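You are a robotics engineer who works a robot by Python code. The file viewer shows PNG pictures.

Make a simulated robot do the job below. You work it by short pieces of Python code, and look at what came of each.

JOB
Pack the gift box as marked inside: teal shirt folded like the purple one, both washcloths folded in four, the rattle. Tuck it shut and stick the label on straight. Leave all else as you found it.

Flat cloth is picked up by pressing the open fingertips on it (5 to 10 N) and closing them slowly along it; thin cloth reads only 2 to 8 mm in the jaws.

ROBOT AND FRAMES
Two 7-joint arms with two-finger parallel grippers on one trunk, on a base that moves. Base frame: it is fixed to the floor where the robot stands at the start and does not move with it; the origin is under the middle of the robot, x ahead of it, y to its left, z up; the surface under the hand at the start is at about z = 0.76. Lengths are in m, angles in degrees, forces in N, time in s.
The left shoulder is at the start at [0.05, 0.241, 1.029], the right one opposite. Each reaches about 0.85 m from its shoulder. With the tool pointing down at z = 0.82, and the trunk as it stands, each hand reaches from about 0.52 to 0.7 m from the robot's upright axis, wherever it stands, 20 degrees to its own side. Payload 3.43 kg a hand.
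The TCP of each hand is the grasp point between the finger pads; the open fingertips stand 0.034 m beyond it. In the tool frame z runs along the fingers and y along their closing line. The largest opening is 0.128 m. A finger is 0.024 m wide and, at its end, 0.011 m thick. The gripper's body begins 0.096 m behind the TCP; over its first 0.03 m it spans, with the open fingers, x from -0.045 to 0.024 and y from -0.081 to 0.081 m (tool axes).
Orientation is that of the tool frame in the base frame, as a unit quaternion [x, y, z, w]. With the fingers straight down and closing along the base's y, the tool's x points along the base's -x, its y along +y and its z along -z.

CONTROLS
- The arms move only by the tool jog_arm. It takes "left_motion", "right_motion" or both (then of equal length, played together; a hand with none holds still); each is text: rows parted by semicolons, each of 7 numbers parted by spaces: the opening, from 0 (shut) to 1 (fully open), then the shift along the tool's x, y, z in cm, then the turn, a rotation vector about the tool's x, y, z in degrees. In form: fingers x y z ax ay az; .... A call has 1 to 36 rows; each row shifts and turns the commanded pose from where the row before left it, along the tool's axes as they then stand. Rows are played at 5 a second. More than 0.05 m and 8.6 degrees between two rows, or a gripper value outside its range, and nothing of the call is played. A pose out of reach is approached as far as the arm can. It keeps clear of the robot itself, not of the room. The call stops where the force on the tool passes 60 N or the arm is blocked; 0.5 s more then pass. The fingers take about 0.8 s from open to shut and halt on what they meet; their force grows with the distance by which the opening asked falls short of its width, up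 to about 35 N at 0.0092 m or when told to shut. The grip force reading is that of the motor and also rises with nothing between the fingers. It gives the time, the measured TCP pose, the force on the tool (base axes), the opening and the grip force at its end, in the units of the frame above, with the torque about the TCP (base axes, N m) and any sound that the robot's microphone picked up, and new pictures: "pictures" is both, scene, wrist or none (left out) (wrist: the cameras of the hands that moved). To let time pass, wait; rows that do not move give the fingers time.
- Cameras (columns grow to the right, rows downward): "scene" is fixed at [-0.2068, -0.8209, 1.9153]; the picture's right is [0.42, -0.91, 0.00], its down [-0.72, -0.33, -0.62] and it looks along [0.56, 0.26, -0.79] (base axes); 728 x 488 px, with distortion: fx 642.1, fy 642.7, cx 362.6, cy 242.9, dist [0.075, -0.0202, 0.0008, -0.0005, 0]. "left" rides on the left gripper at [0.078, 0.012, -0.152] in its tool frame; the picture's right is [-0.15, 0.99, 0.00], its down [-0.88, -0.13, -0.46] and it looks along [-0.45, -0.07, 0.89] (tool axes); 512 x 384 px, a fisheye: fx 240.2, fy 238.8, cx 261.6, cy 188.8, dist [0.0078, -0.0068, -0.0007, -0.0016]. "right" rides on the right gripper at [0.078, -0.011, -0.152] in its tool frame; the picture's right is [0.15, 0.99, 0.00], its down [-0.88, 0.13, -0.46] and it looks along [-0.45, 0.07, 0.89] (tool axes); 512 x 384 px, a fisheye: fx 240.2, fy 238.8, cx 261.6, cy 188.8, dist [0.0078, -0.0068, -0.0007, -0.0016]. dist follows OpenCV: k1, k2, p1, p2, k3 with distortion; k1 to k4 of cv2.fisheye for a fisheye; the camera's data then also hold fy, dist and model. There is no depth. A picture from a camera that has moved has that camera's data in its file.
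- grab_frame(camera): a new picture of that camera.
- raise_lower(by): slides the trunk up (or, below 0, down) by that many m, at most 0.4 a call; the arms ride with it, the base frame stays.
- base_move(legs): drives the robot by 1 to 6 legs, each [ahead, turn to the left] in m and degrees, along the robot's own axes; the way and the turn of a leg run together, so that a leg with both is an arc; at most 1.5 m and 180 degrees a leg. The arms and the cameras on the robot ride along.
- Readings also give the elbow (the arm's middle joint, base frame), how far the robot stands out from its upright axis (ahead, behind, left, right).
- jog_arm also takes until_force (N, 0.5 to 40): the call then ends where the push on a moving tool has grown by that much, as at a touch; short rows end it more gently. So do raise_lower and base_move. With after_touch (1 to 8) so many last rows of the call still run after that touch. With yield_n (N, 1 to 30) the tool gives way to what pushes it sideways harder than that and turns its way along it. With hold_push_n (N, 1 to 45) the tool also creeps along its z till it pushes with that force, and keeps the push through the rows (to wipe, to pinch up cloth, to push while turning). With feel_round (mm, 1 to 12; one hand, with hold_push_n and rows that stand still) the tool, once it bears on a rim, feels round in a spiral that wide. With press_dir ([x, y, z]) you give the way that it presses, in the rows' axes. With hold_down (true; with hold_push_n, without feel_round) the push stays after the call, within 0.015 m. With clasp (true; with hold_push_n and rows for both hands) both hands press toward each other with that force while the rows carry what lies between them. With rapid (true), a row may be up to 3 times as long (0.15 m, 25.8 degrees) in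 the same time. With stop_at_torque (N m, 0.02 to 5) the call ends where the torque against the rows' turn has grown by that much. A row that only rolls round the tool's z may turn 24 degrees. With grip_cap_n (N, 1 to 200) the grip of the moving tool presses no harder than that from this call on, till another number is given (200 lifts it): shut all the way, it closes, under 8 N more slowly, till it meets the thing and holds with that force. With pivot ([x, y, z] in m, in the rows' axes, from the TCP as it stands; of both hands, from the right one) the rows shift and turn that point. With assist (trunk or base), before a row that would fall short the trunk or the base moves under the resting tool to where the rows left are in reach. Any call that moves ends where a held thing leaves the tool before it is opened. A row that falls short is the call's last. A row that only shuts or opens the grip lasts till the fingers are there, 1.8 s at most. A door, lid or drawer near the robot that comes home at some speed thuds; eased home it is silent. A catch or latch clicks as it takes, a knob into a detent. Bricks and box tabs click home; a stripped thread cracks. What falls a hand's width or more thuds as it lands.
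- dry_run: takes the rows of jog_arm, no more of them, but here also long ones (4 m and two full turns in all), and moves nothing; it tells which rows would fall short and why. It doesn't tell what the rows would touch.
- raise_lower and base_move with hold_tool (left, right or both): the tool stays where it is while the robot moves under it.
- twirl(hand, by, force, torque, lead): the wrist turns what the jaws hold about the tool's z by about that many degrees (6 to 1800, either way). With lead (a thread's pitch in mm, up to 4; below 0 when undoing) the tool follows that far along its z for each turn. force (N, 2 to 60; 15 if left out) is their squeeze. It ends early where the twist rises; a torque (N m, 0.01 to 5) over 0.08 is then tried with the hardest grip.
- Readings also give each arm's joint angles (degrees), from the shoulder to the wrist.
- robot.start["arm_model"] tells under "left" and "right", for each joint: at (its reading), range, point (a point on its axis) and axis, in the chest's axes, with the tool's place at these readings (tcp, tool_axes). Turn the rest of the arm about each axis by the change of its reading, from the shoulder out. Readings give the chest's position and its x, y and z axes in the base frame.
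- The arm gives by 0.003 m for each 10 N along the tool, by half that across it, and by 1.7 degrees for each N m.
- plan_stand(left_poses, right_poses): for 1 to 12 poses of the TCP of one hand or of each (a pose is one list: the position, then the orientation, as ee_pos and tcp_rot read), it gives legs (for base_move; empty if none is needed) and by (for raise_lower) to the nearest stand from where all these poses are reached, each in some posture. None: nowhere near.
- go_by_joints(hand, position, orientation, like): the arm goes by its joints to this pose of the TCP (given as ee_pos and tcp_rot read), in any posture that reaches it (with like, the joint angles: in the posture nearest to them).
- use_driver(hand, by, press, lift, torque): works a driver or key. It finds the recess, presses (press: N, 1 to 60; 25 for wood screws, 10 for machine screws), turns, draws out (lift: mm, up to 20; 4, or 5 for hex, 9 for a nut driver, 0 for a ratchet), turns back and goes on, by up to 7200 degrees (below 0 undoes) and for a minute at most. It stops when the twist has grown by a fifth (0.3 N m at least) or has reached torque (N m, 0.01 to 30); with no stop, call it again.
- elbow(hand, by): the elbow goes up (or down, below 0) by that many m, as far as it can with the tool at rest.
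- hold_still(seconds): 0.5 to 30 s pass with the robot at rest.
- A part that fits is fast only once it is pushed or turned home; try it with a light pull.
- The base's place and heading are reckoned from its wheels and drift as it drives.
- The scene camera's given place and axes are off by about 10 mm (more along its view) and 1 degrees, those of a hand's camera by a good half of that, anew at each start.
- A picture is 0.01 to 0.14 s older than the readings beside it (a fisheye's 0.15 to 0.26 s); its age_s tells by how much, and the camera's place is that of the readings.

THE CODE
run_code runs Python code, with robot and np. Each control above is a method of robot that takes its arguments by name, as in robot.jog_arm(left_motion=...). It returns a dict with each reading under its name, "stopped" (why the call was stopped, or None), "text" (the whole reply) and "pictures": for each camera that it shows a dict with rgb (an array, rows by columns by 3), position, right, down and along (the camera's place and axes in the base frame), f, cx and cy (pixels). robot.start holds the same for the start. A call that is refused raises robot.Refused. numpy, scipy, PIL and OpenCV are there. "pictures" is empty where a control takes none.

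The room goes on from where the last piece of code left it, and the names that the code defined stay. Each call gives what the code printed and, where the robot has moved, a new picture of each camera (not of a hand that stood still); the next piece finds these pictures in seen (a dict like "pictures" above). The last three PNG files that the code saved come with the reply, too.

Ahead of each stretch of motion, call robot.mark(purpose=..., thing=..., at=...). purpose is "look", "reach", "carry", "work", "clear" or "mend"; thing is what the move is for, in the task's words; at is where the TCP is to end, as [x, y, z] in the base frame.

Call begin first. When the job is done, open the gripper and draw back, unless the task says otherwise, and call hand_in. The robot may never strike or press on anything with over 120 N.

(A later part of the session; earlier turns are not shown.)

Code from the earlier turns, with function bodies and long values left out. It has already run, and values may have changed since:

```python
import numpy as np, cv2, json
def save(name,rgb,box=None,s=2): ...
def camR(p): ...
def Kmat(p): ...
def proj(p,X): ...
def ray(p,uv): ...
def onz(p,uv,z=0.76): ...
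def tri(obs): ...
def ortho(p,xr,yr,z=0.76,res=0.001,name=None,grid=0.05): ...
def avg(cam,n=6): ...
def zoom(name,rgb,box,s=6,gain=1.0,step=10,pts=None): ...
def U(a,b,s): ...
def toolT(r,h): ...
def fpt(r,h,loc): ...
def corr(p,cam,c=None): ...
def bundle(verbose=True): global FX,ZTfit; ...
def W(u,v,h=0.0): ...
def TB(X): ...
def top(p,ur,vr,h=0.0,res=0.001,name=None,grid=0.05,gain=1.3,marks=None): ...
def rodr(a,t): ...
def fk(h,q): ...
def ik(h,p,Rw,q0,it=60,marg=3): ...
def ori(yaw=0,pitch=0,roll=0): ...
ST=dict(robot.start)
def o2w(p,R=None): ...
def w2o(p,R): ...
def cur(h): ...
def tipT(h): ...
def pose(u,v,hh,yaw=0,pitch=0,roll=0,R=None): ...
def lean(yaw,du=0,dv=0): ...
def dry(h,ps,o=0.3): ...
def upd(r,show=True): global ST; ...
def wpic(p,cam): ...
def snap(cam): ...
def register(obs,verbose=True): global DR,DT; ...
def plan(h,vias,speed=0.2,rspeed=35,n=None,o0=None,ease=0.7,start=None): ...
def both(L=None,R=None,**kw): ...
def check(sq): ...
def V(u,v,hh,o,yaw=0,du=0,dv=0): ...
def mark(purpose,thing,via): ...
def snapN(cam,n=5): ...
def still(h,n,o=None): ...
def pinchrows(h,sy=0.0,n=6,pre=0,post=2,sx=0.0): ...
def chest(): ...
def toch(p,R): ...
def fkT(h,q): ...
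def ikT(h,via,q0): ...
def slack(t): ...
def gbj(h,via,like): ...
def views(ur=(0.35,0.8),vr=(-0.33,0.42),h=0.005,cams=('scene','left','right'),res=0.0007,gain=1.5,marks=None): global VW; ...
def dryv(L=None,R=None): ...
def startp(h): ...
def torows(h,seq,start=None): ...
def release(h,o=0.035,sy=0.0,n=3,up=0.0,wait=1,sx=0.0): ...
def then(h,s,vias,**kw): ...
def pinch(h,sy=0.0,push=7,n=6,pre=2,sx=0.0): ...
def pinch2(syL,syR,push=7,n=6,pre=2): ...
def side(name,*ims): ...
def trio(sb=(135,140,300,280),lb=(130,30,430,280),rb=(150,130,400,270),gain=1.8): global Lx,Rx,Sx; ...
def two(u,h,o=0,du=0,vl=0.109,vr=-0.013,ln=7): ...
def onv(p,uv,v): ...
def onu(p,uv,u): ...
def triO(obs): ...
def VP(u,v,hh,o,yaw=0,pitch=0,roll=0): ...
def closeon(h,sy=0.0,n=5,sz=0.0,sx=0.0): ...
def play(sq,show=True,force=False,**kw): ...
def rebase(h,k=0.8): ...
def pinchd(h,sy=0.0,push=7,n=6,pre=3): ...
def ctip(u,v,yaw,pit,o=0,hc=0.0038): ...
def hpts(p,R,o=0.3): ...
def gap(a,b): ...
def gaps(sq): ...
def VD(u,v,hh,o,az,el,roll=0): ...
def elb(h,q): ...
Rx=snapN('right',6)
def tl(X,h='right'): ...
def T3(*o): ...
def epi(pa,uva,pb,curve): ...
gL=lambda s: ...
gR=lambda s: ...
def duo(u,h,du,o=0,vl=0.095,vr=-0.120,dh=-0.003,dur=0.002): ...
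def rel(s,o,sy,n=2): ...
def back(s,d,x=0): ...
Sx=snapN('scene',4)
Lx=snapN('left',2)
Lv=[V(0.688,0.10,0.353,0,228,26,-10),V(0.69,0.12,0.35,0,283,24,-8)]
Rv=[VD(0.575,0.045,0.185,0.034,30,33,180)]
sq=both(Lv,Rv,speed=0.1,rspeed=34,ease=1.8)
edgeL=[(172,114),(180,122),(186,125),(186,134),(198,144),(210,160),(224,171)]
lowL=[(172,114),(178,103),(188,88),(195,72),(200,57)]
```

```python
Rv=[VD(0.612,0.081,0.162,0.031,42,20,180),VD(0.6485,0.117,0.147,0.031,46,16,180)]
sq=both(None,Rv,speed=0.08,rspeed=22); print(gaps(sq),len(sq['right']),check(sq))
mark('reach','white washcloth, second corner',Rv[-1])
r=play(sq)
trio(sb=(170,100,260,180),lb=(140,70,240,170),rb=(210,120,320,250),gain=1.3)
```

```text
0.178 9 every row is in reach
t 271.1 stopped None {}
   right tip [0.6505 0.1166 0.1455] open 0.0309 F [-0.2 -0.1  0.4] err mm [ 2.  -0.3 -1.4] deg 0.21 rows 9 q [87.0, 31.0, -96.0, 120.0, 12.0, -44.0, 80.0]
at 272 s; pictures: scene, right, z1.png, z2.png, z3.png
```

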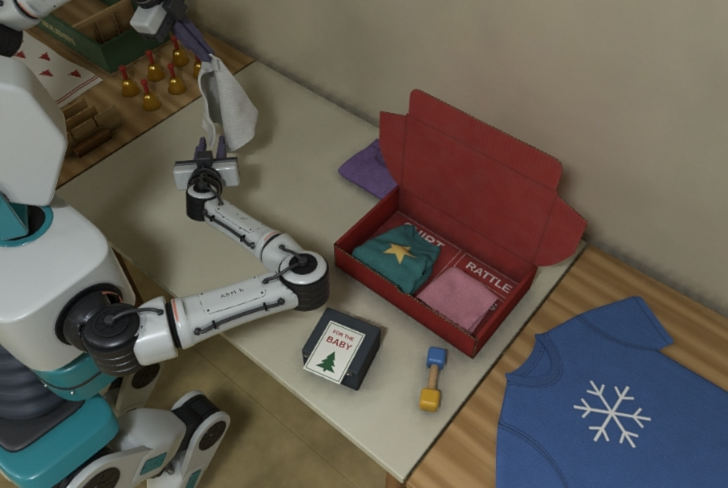

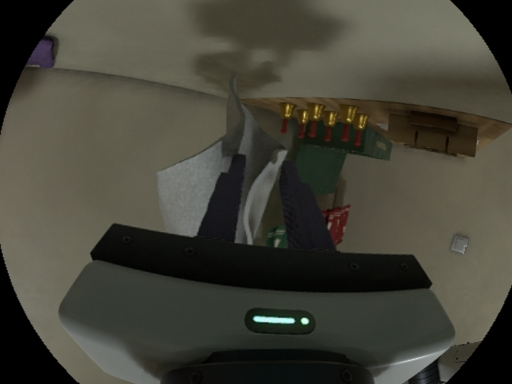

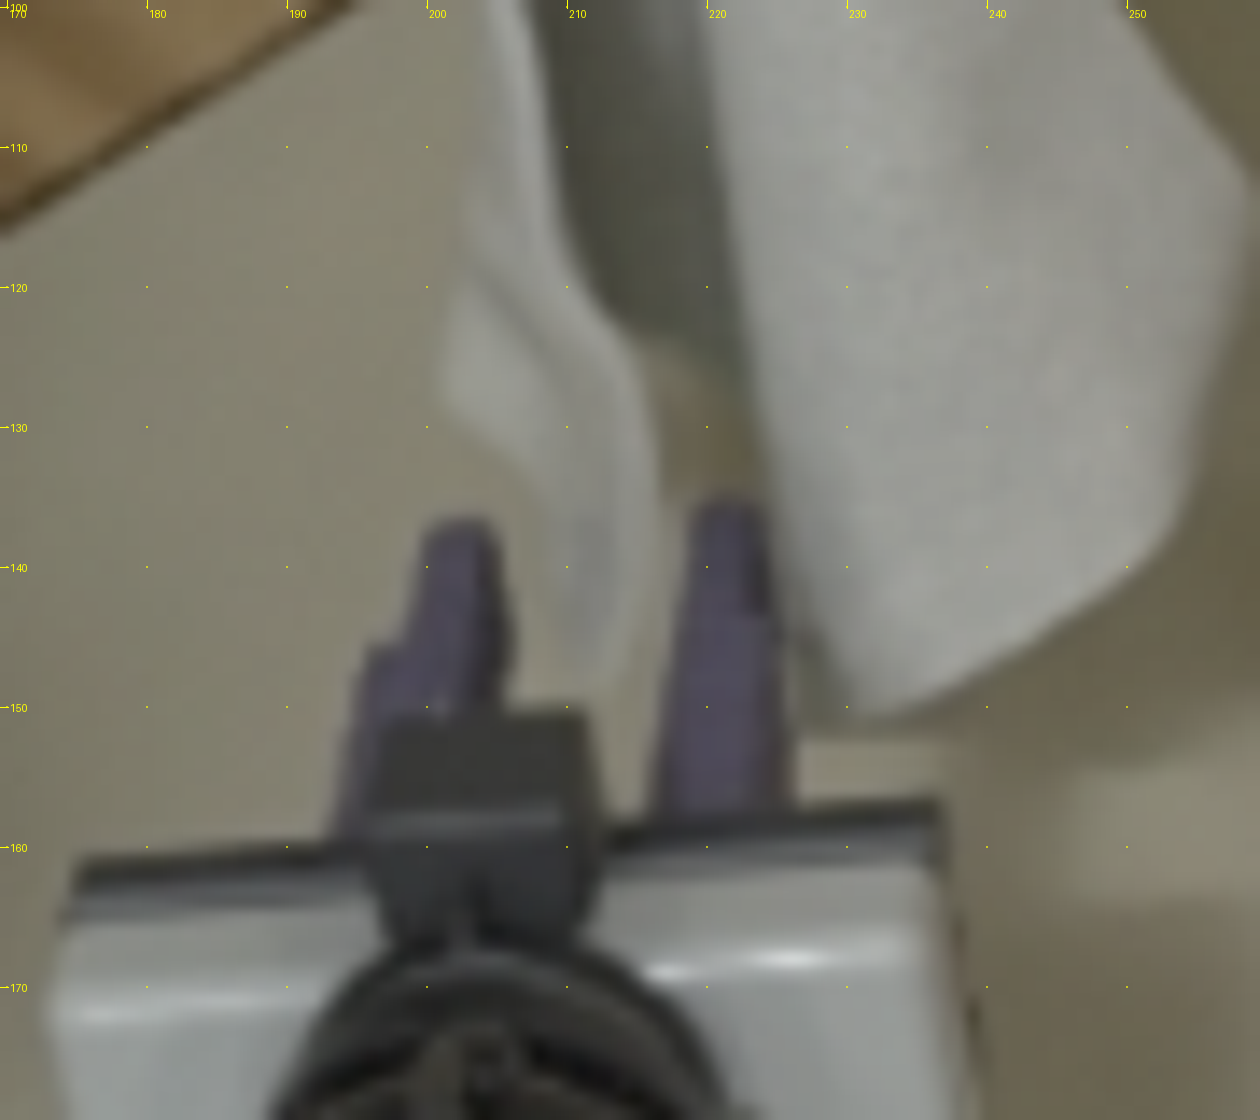

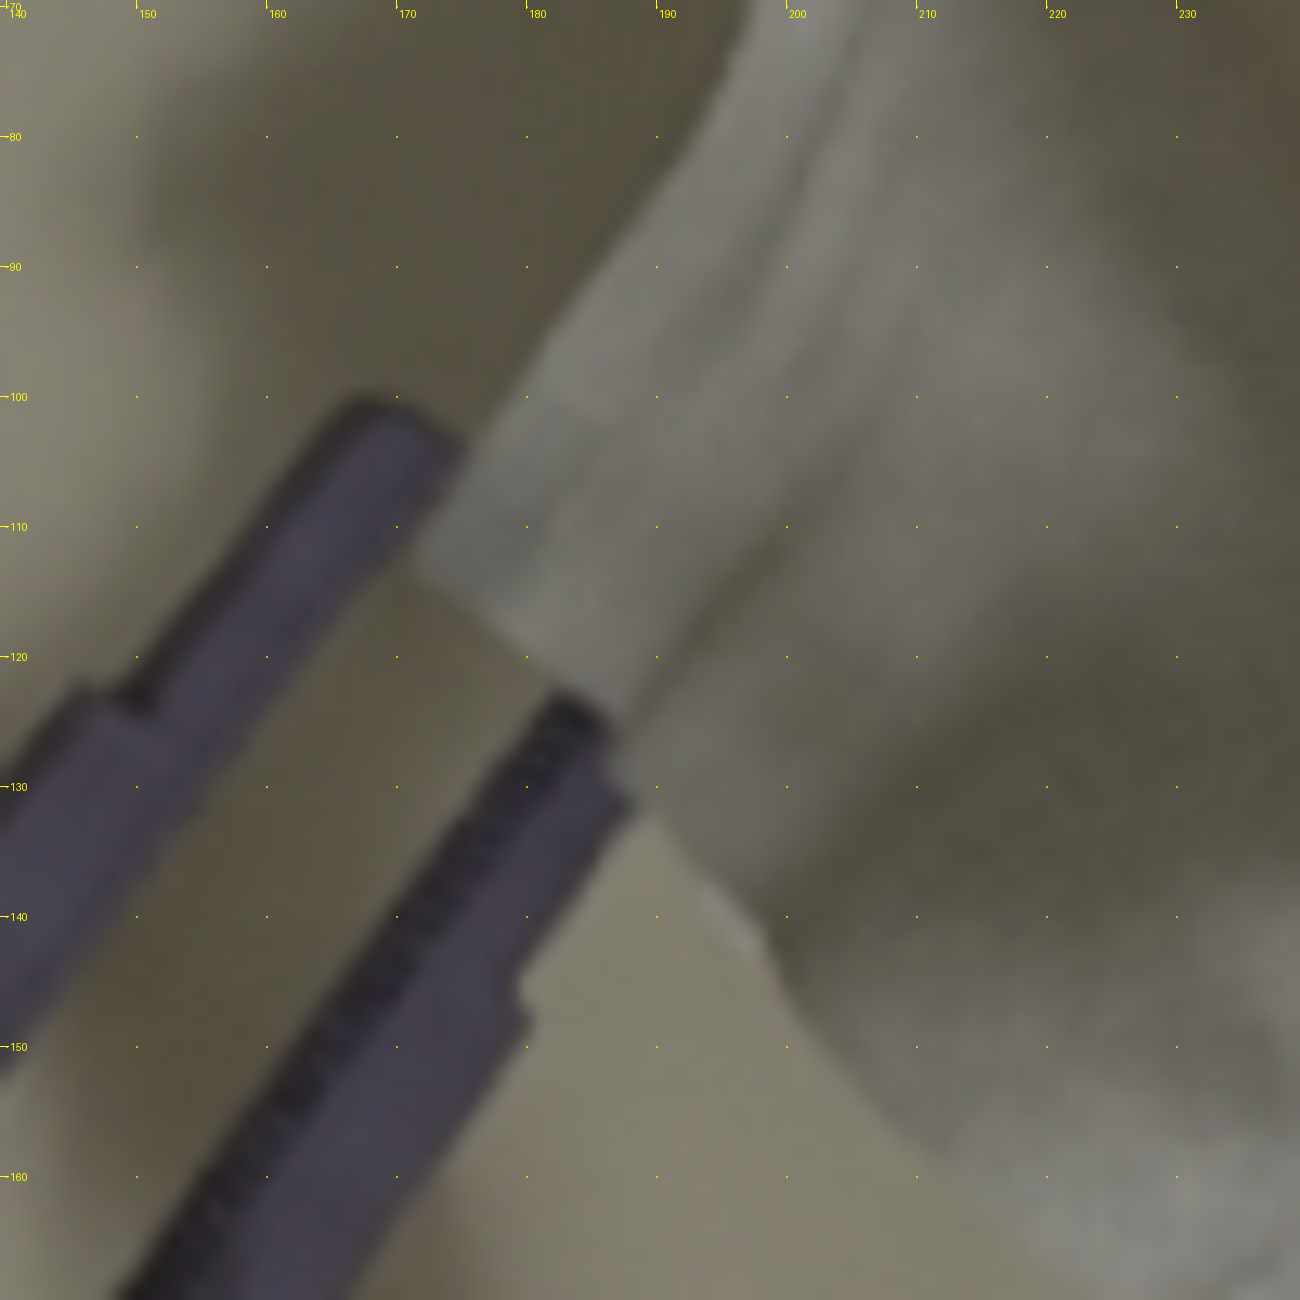

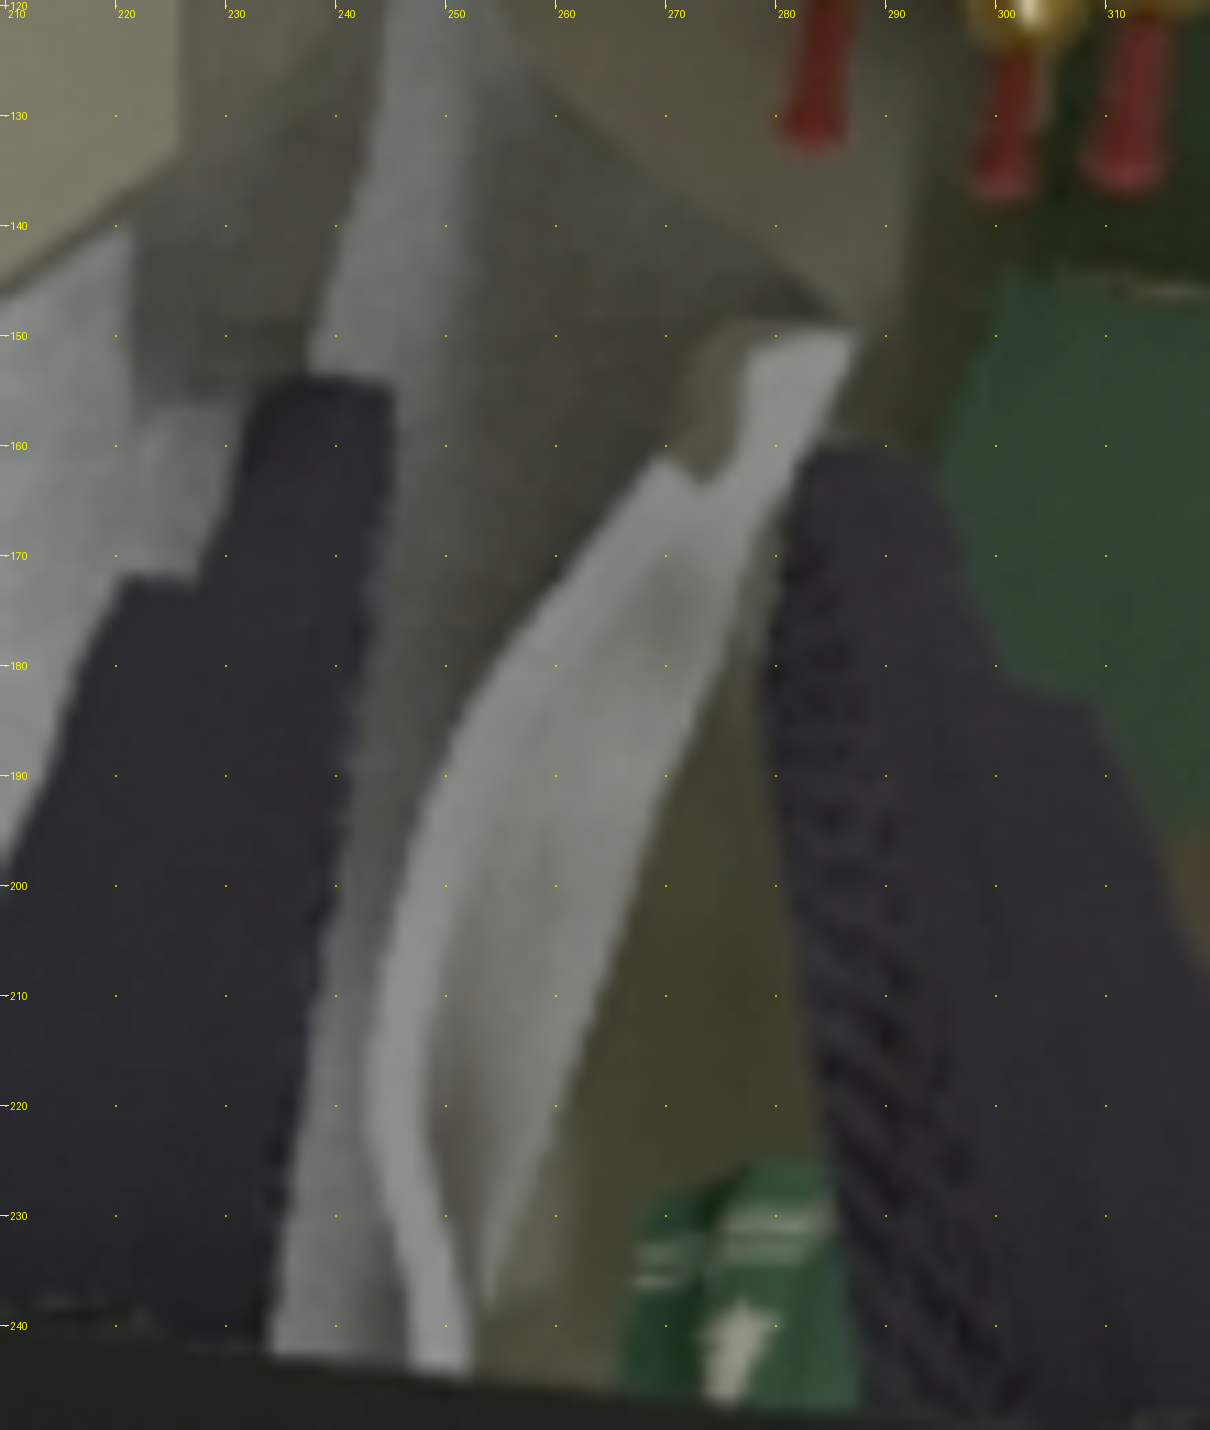

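```python
X=T3((Rx,(269,161)),(Lx,(171,114))); print(tl(W(*X)))
X=T3((Rx,(254,180)),(Lx,(182,122))); print(tl(W(*X)))
p,R=cur('right')
Rv=[(p+R@np.array([0.001,0.004,0.002]),R,0.022/0.128),(p+R@np.array([0.002,0.005,0.013]),R,0.021/0.128)]
sq=both(None,Rv,n=4,speed=0.05)
mark('reach','white washcloth, second corner',Rv[-1])
r=play(sq)
trio(sb=(170,100,260,180),lb=(140,70,240,170),rb=(210,120,320,250),gain=1.3)
```

```text
[0.6366 0.1085 0.1362] [0.3 0.1]
[ 0.0133  0.0043 -0.0123]
[0.6491 0.1031 0.155 ] [3.4 1.9]
[-0.0062 -0.0084 -0.0129]
t 273.3 stopped None {}
   right tip [0.6543 0.1295 0.1411] open 0.0212 F [-0.2 -0.1 -0.4] err mm [-1.   0.9  1.1] deg 0.0 rows 4 q [86.0, 28.0, -96.0, 117.0, 12.0, -44.0, 80.0]
at 275 s; pictures: scene, right, z1.png, z2.png, z3.png
```

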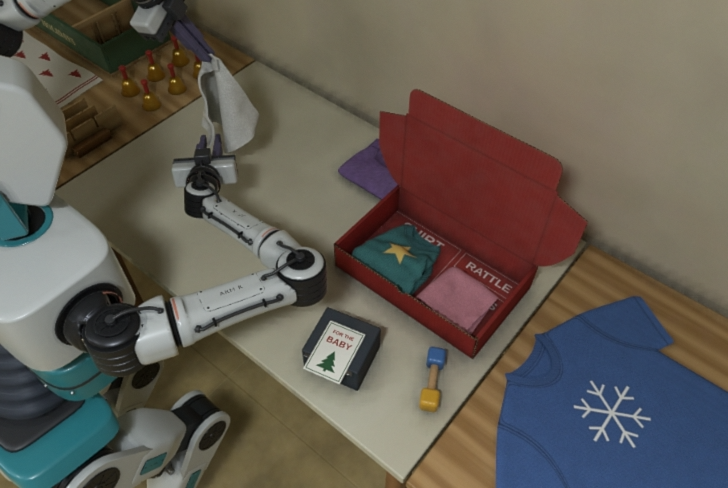

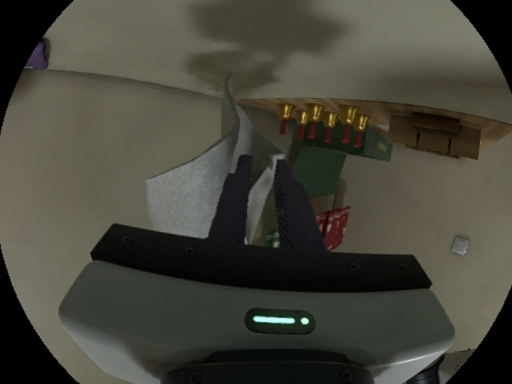

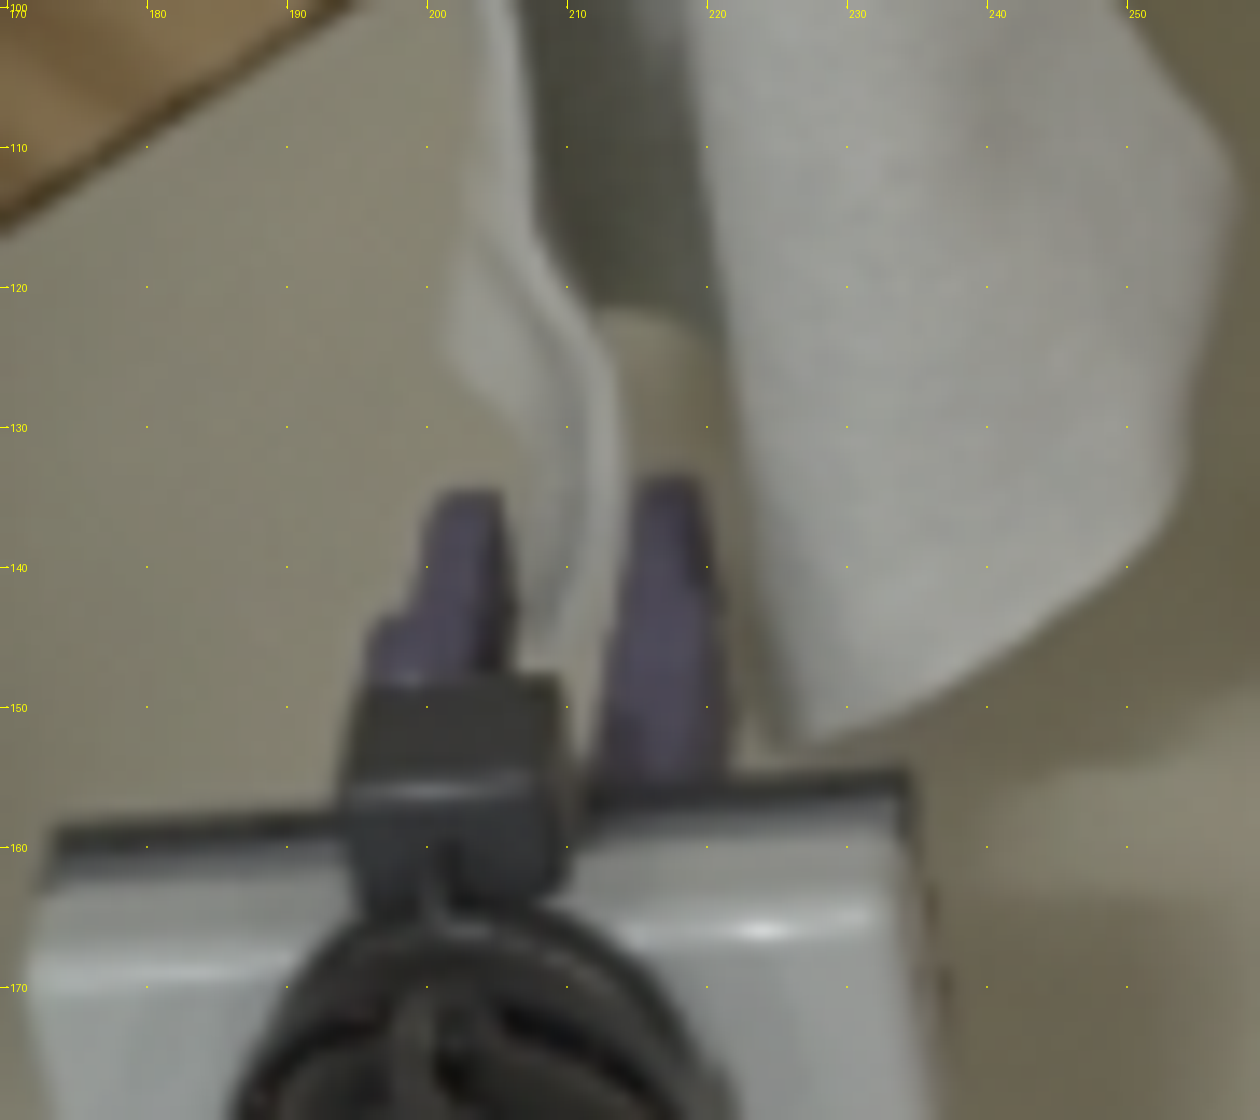

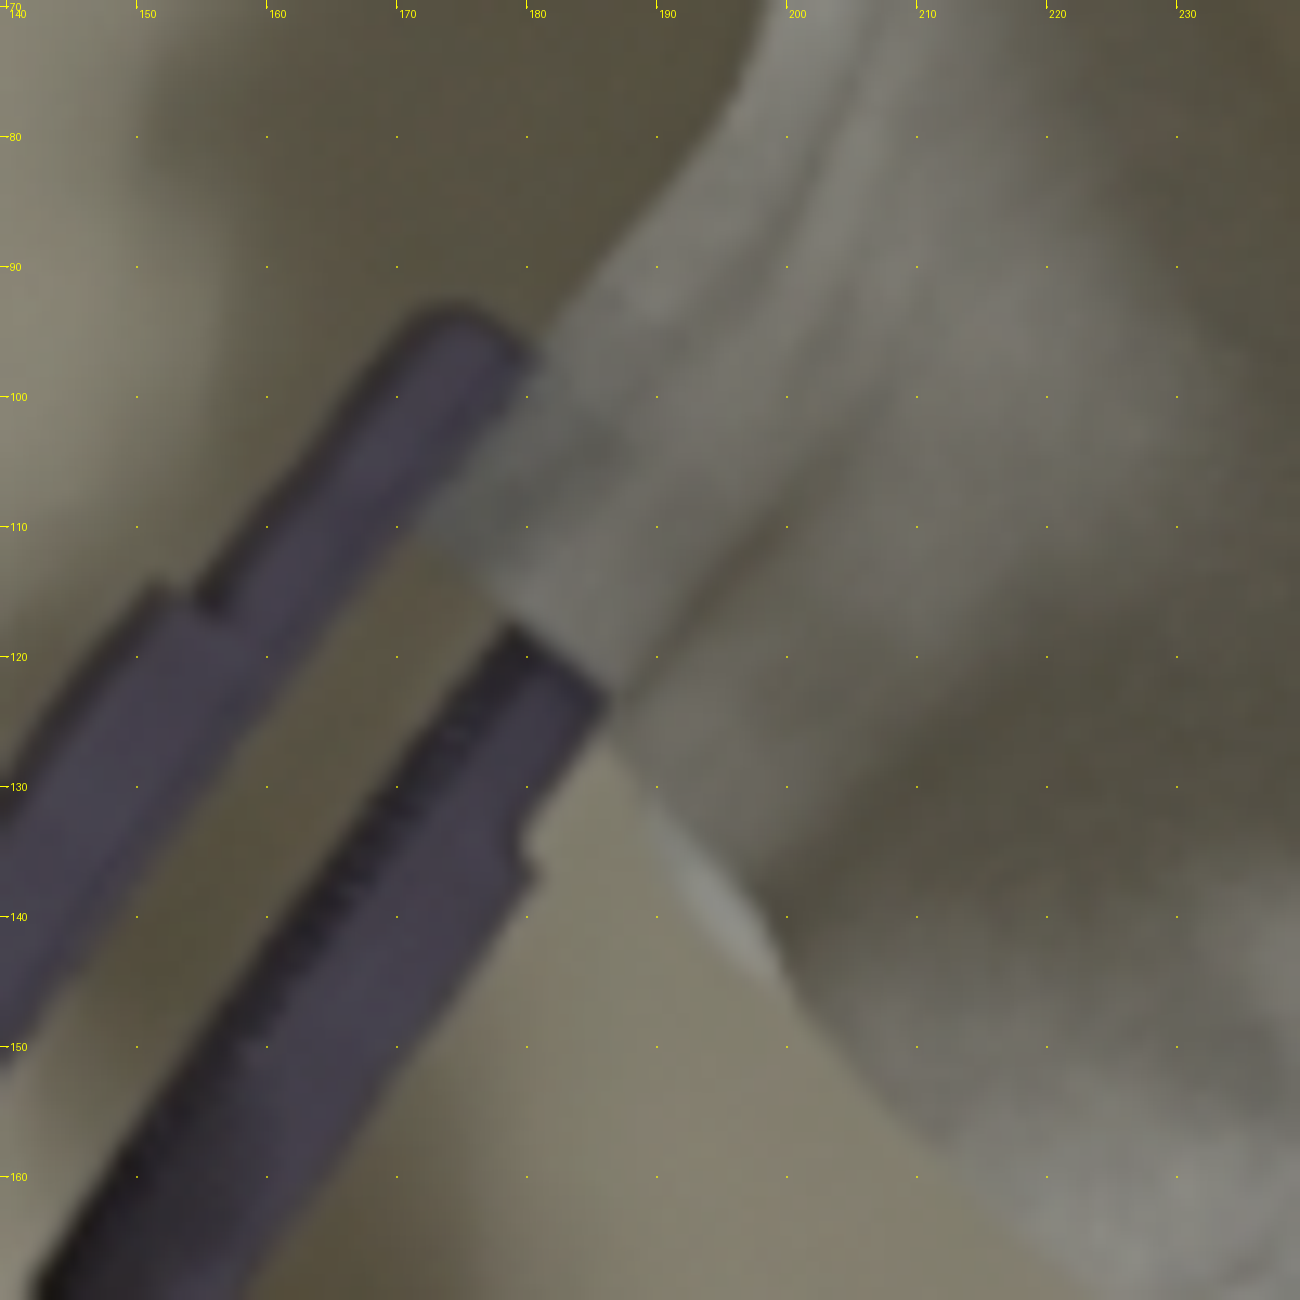

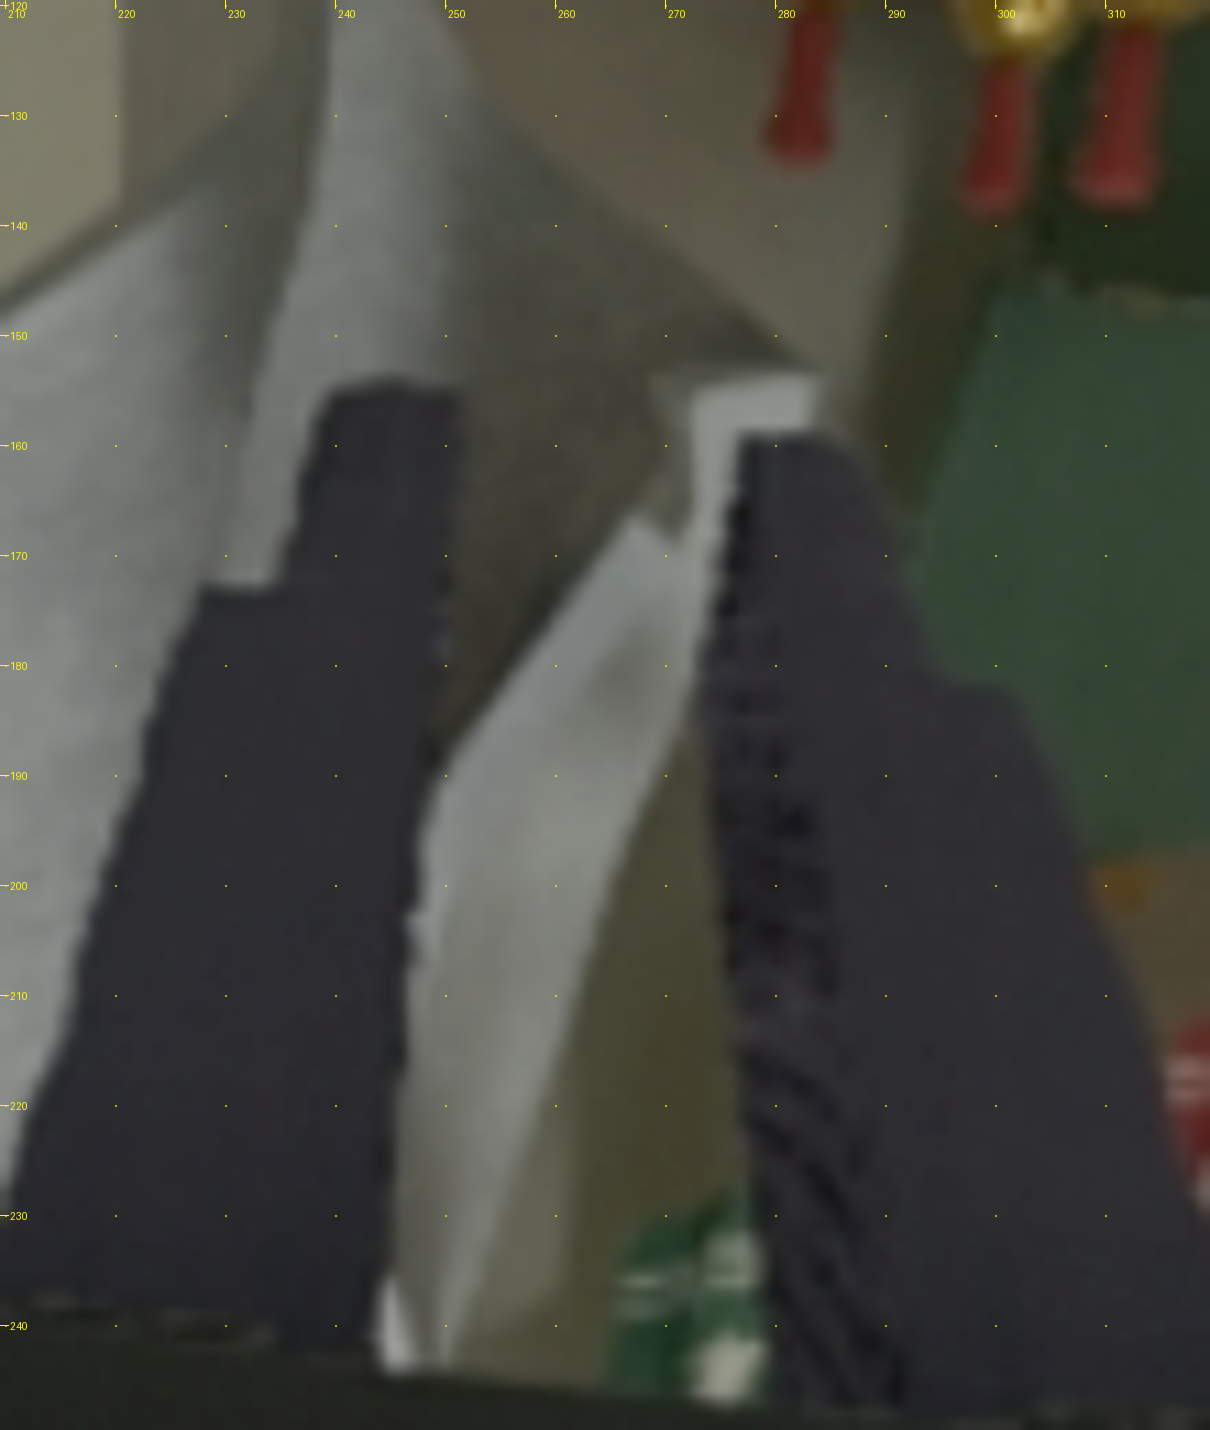

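```python
mark('reach','white washcloth, second corner',(*cur('right'),0))
r=play({'right':closeon('right',n=2,sy=0.0)})
assert ST['right_opening']>0.001
Lv=[V(0.685,0.145,0.315,0,228,22,-7),V(0.63,0.135,0.275,0,160,16,-5),V(0.56,0.095,0.25,0,93,12,-3)]
Rv=[VD(0.595,0.06,0.18,0,52,28,180),VD(0.565,-0.03,0.225,0,68,52,180),V(0.56,-0.108,0.275,0,90,12,5)]
sL=plan('left',Lv,n=28,speed=0.1,rspeed=40,ease=1.2); sR=plan('right',Rv,n=28,speed=0.06,rspeed=40,ease=1.2)
sq={'left':sL,'right':sR}; print(gaps(sq),check(sq))
gL=lambda s:s[0]+s[1]@np.array([0.012,0,0.02]); gR=lambda s:s[0]+s[1]@np.array([-0.012,0,0.018])
print(np.round([np.linalg.norm(gL(a)-gR(b)) for a,b in zip(sL,sR)],3))
```

```text
t 286.0 stopped None {'left_mean force': [-0.04, 0.05, -0.32], 'right_mean force': [0.03, -0.01, -0.03]}
   right tip [0.6543 0.1294 0.1411] open 0.0035 F [ 0.3 -0.2 -0.2] err mm [-0.2  0.1  0.3] deg 0.0 rows 4 q [86.0, 28.0, -96.0, 117.0, 12.0, -44.0, 80.0]
0.076 every row is in reach
[0.204 0.201 0.197 0.194 0.192 0.19  0.19  0.189 0.189 0.188 0.186 0.183
 0.181 0.178 0.176 0.174 0.173 0.173 0.173 0.173 0.173 0.173 0.174 0.175
 0.177 0.18  0.182 0.183]
at 286 s; pictures: scene, right
```

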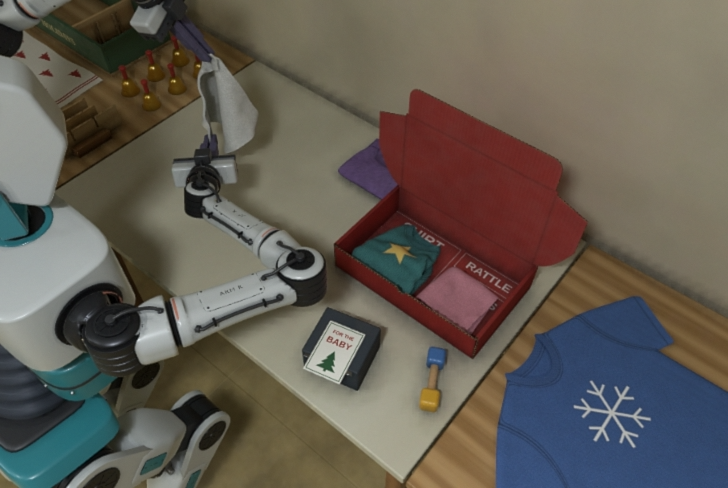

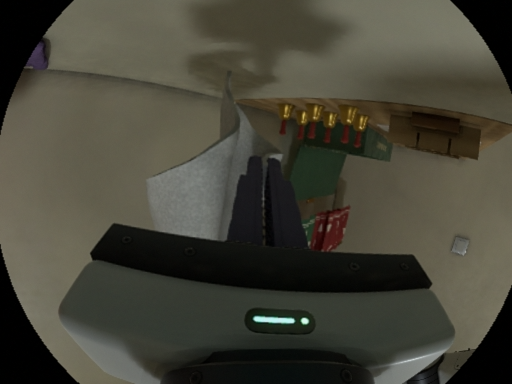

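```python
mark('work','white washcloth, spread',Rv[-1])
r=play(sq)
robot.hold_still(seconds=0.5)
trio(sb=(140,100,320,260),lb=(150,0,400,260),rb=(150,0,400,260),gain=1.3)
```

```text
t 292.1 stopped None {}
   left tip [0.56   0.0905 0.2517] open 0.0038 F [-0.1 -7.9  1.9] err mm [ 0.1 -4.   1.7] deg 0.89 rows 28 q [119.0, 26.0, -80.0, 95.0, -72.0, 102.0, -14.0]
   right tip [ 0.5588 -0.1063  0.2751] open 0.0036 F [-1.   7.8 -2.2] err mm [-1.2  1.6  0.1] deg 0.28 rows 28 q [138.0, 33.0, -103.0, 95.0, 124.0, -91.0, -30.0]
at 293 s; pictures: scene, right, left, z1.png, z2.png, z3.png
```

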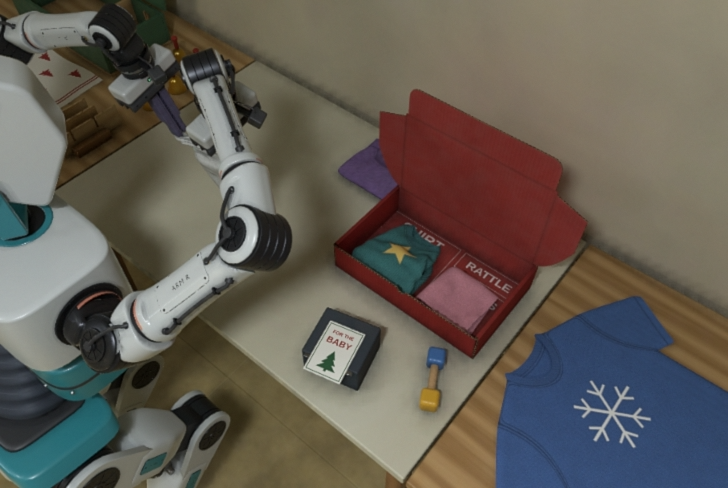

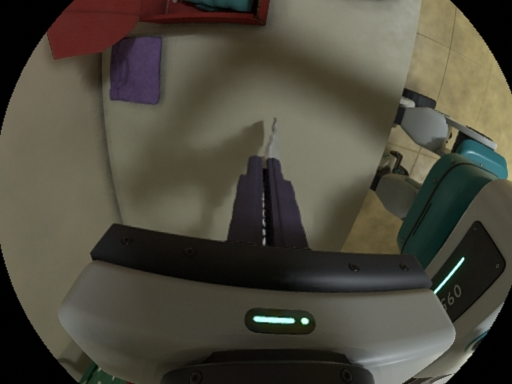

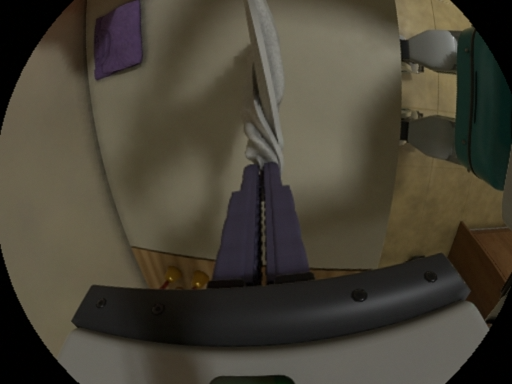

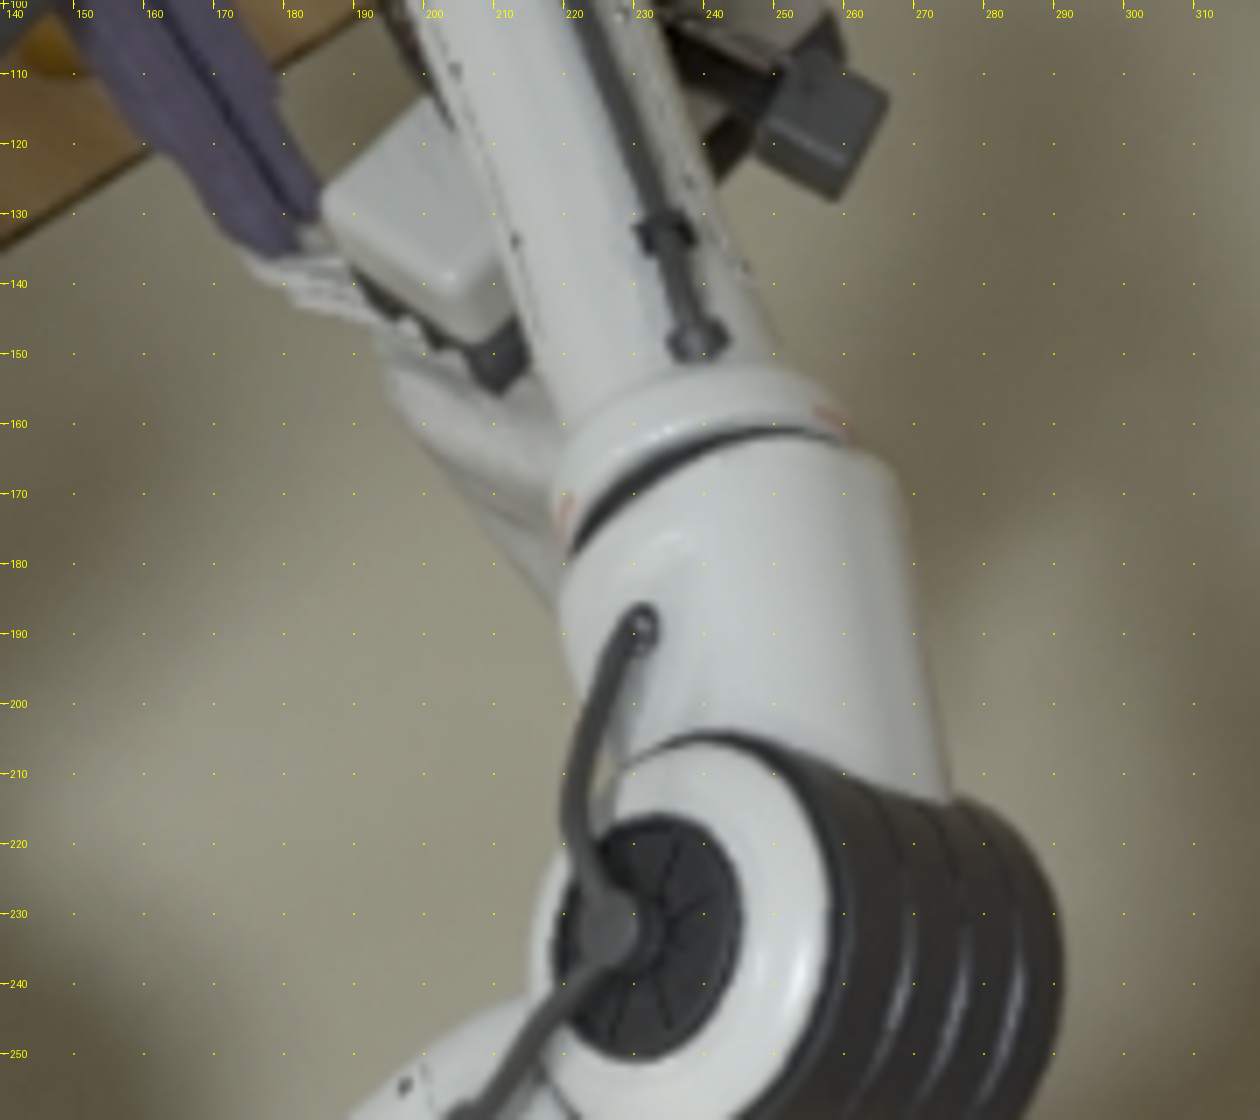

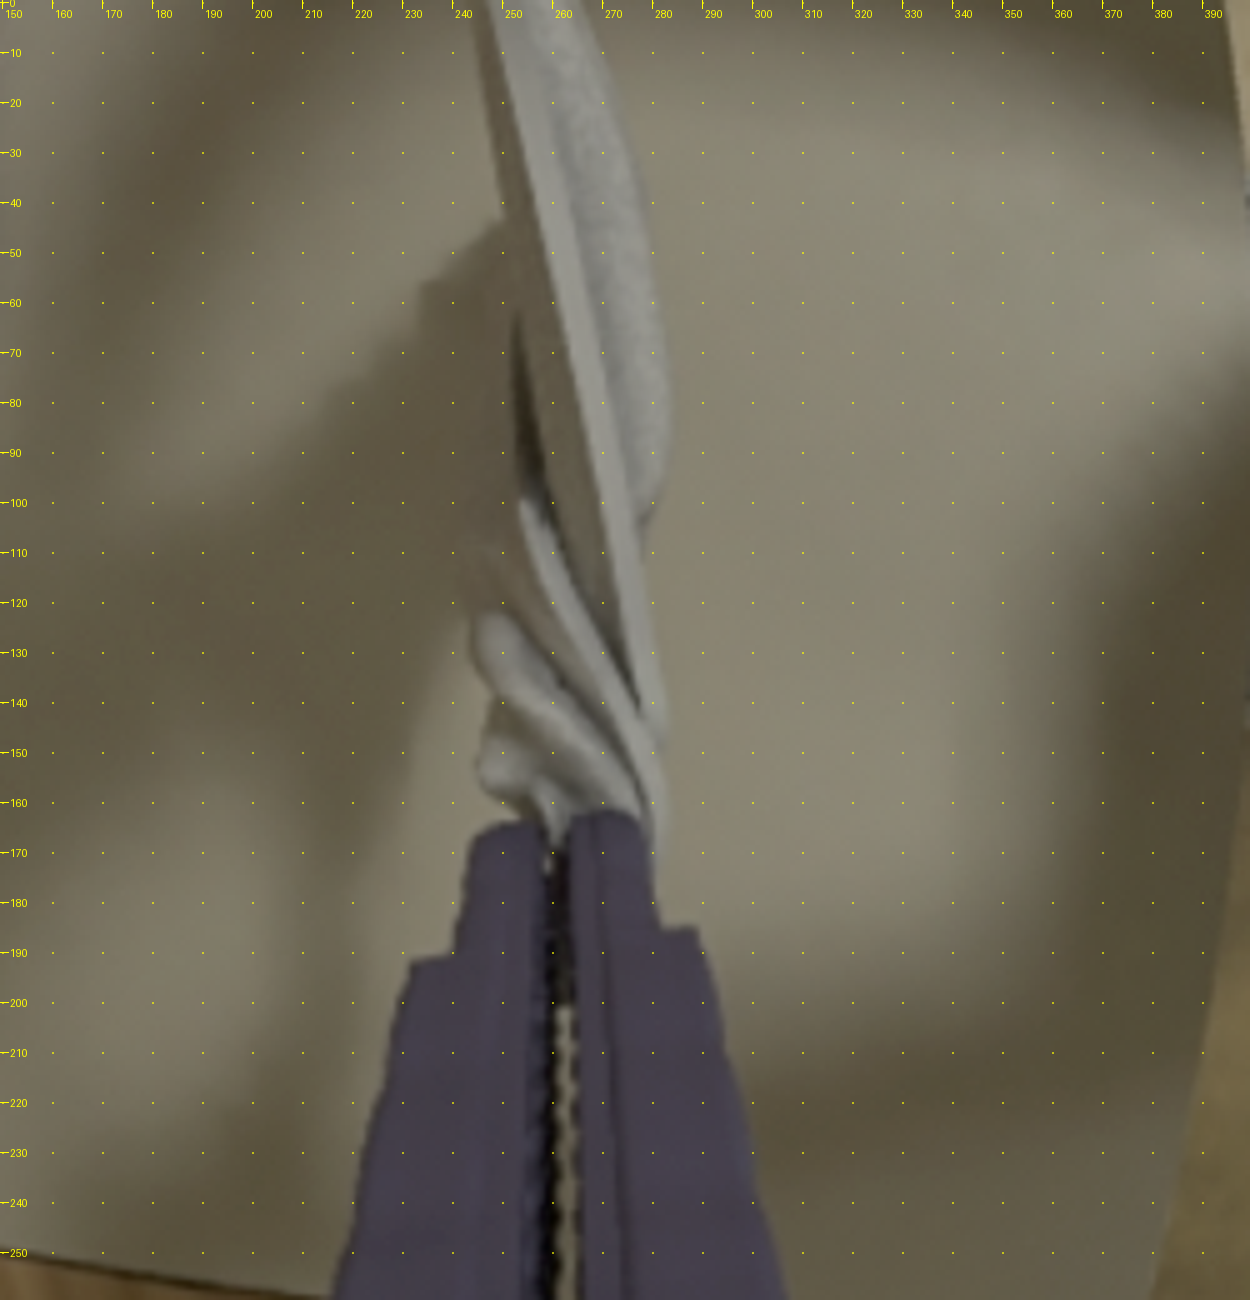

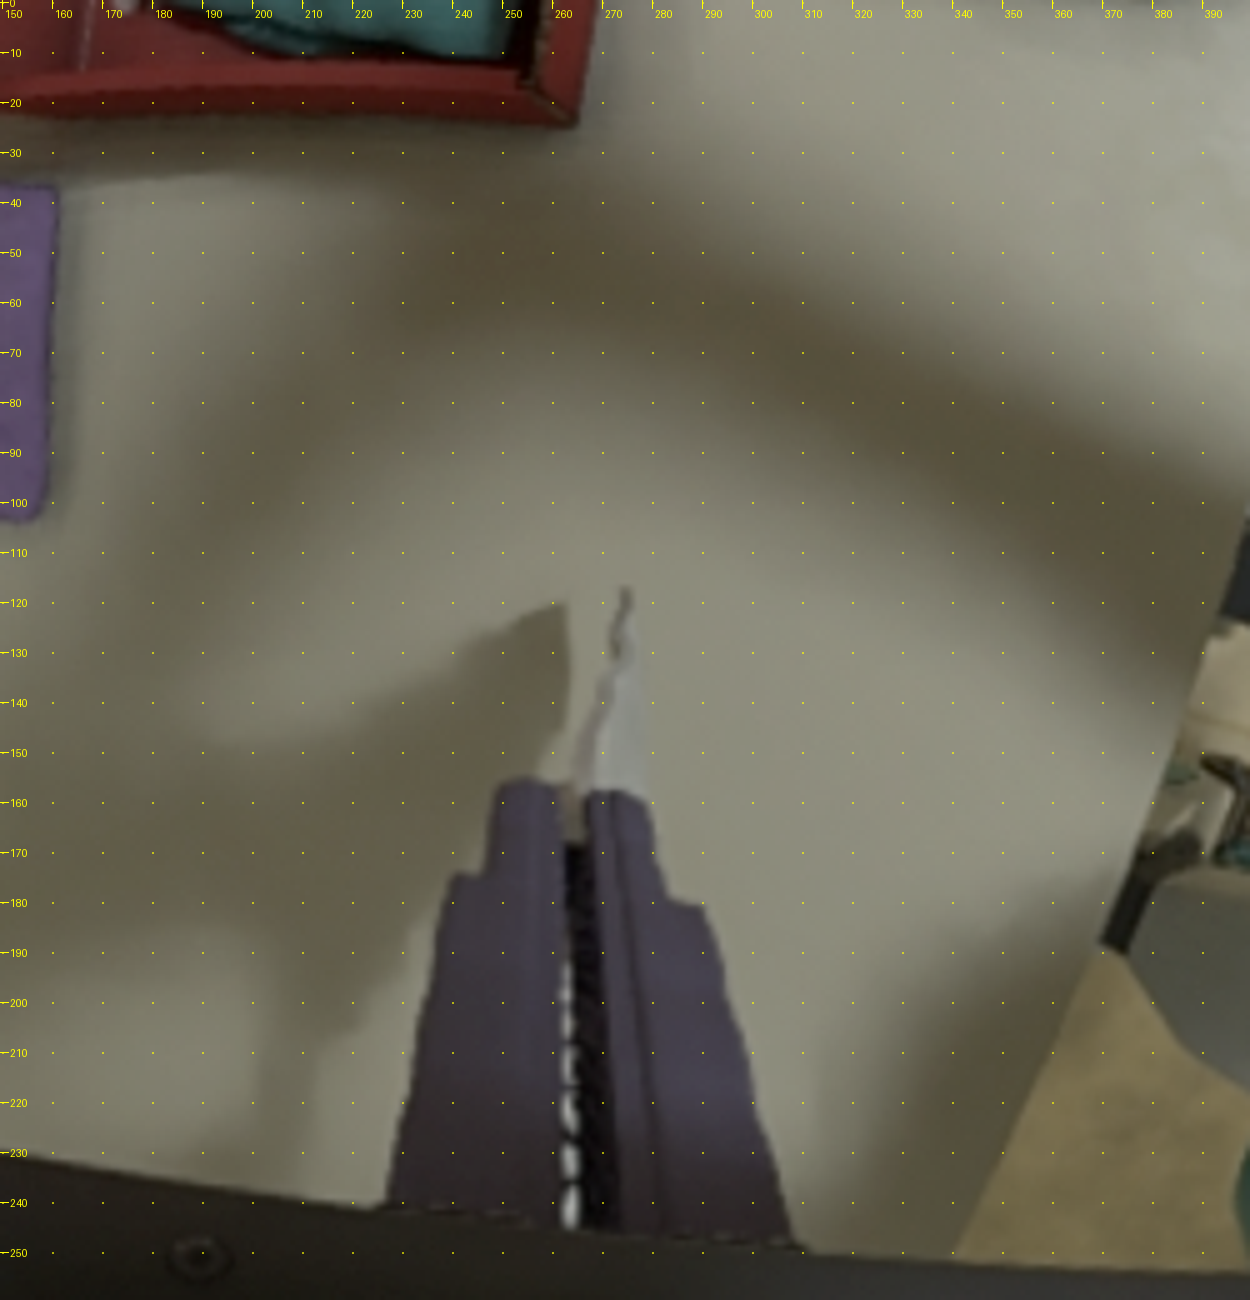

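```python
sL=plan('left',[V(0.56,0.075,0.252,0,93,12,-3)],n=2); sL=rel(sL,0.035,0.0)
sR=[(*cur('right'),0)]*len(sL)
Lv=[V(0.555,0.14,0.255,0.035,95,12,-25),VD(0.55,0.17,0.185,0.035,-75,25,0)]
Rv=[VD(0.58,-0.06,0.34,0,105,60,180)]
sL=then('left',sL,Lv,n=13,speed=0.12); sR=then('right',sR,Rv,n=13,ease=2)
sq={'left':sL,'right':sR}; print(gaps(sq),check(sq))
mark('mend','white washcloth, untwist',Lv[-1])
r=play(sq)
robot.hold_still(seconds=2.0)
trio(sb=(150,90,300,240),lb=(160,0,400,200),rb=(180,20,380,220),gain=1.3)
```

```text
0.055 every row is in reach
t 298.1 stopped None {}
   left tip [0.5485 0.1692 0.1858] open 0.0346 F [-0.4 -0.5 -0.4] err mm [-1.5 -0.9  0.9] deg 0.26 rows 19 q [77.0, 82.0, -70.0, 118.0, -40.0, 51.0, -55.0]
   right tip [ 0.5792 -0.0603  0.3397] open 0.0036 F [-0.6  0.7  1.1] err mm [-0.9 -0.4 -0.3] deg 0.24 rows 19 q [126.0, 27.0, -93.0, 63.0, 141.0, -101.0, -56.0]
at 303 s; pictures: scene, right, left, z1.png, z2.png, z3.png
```

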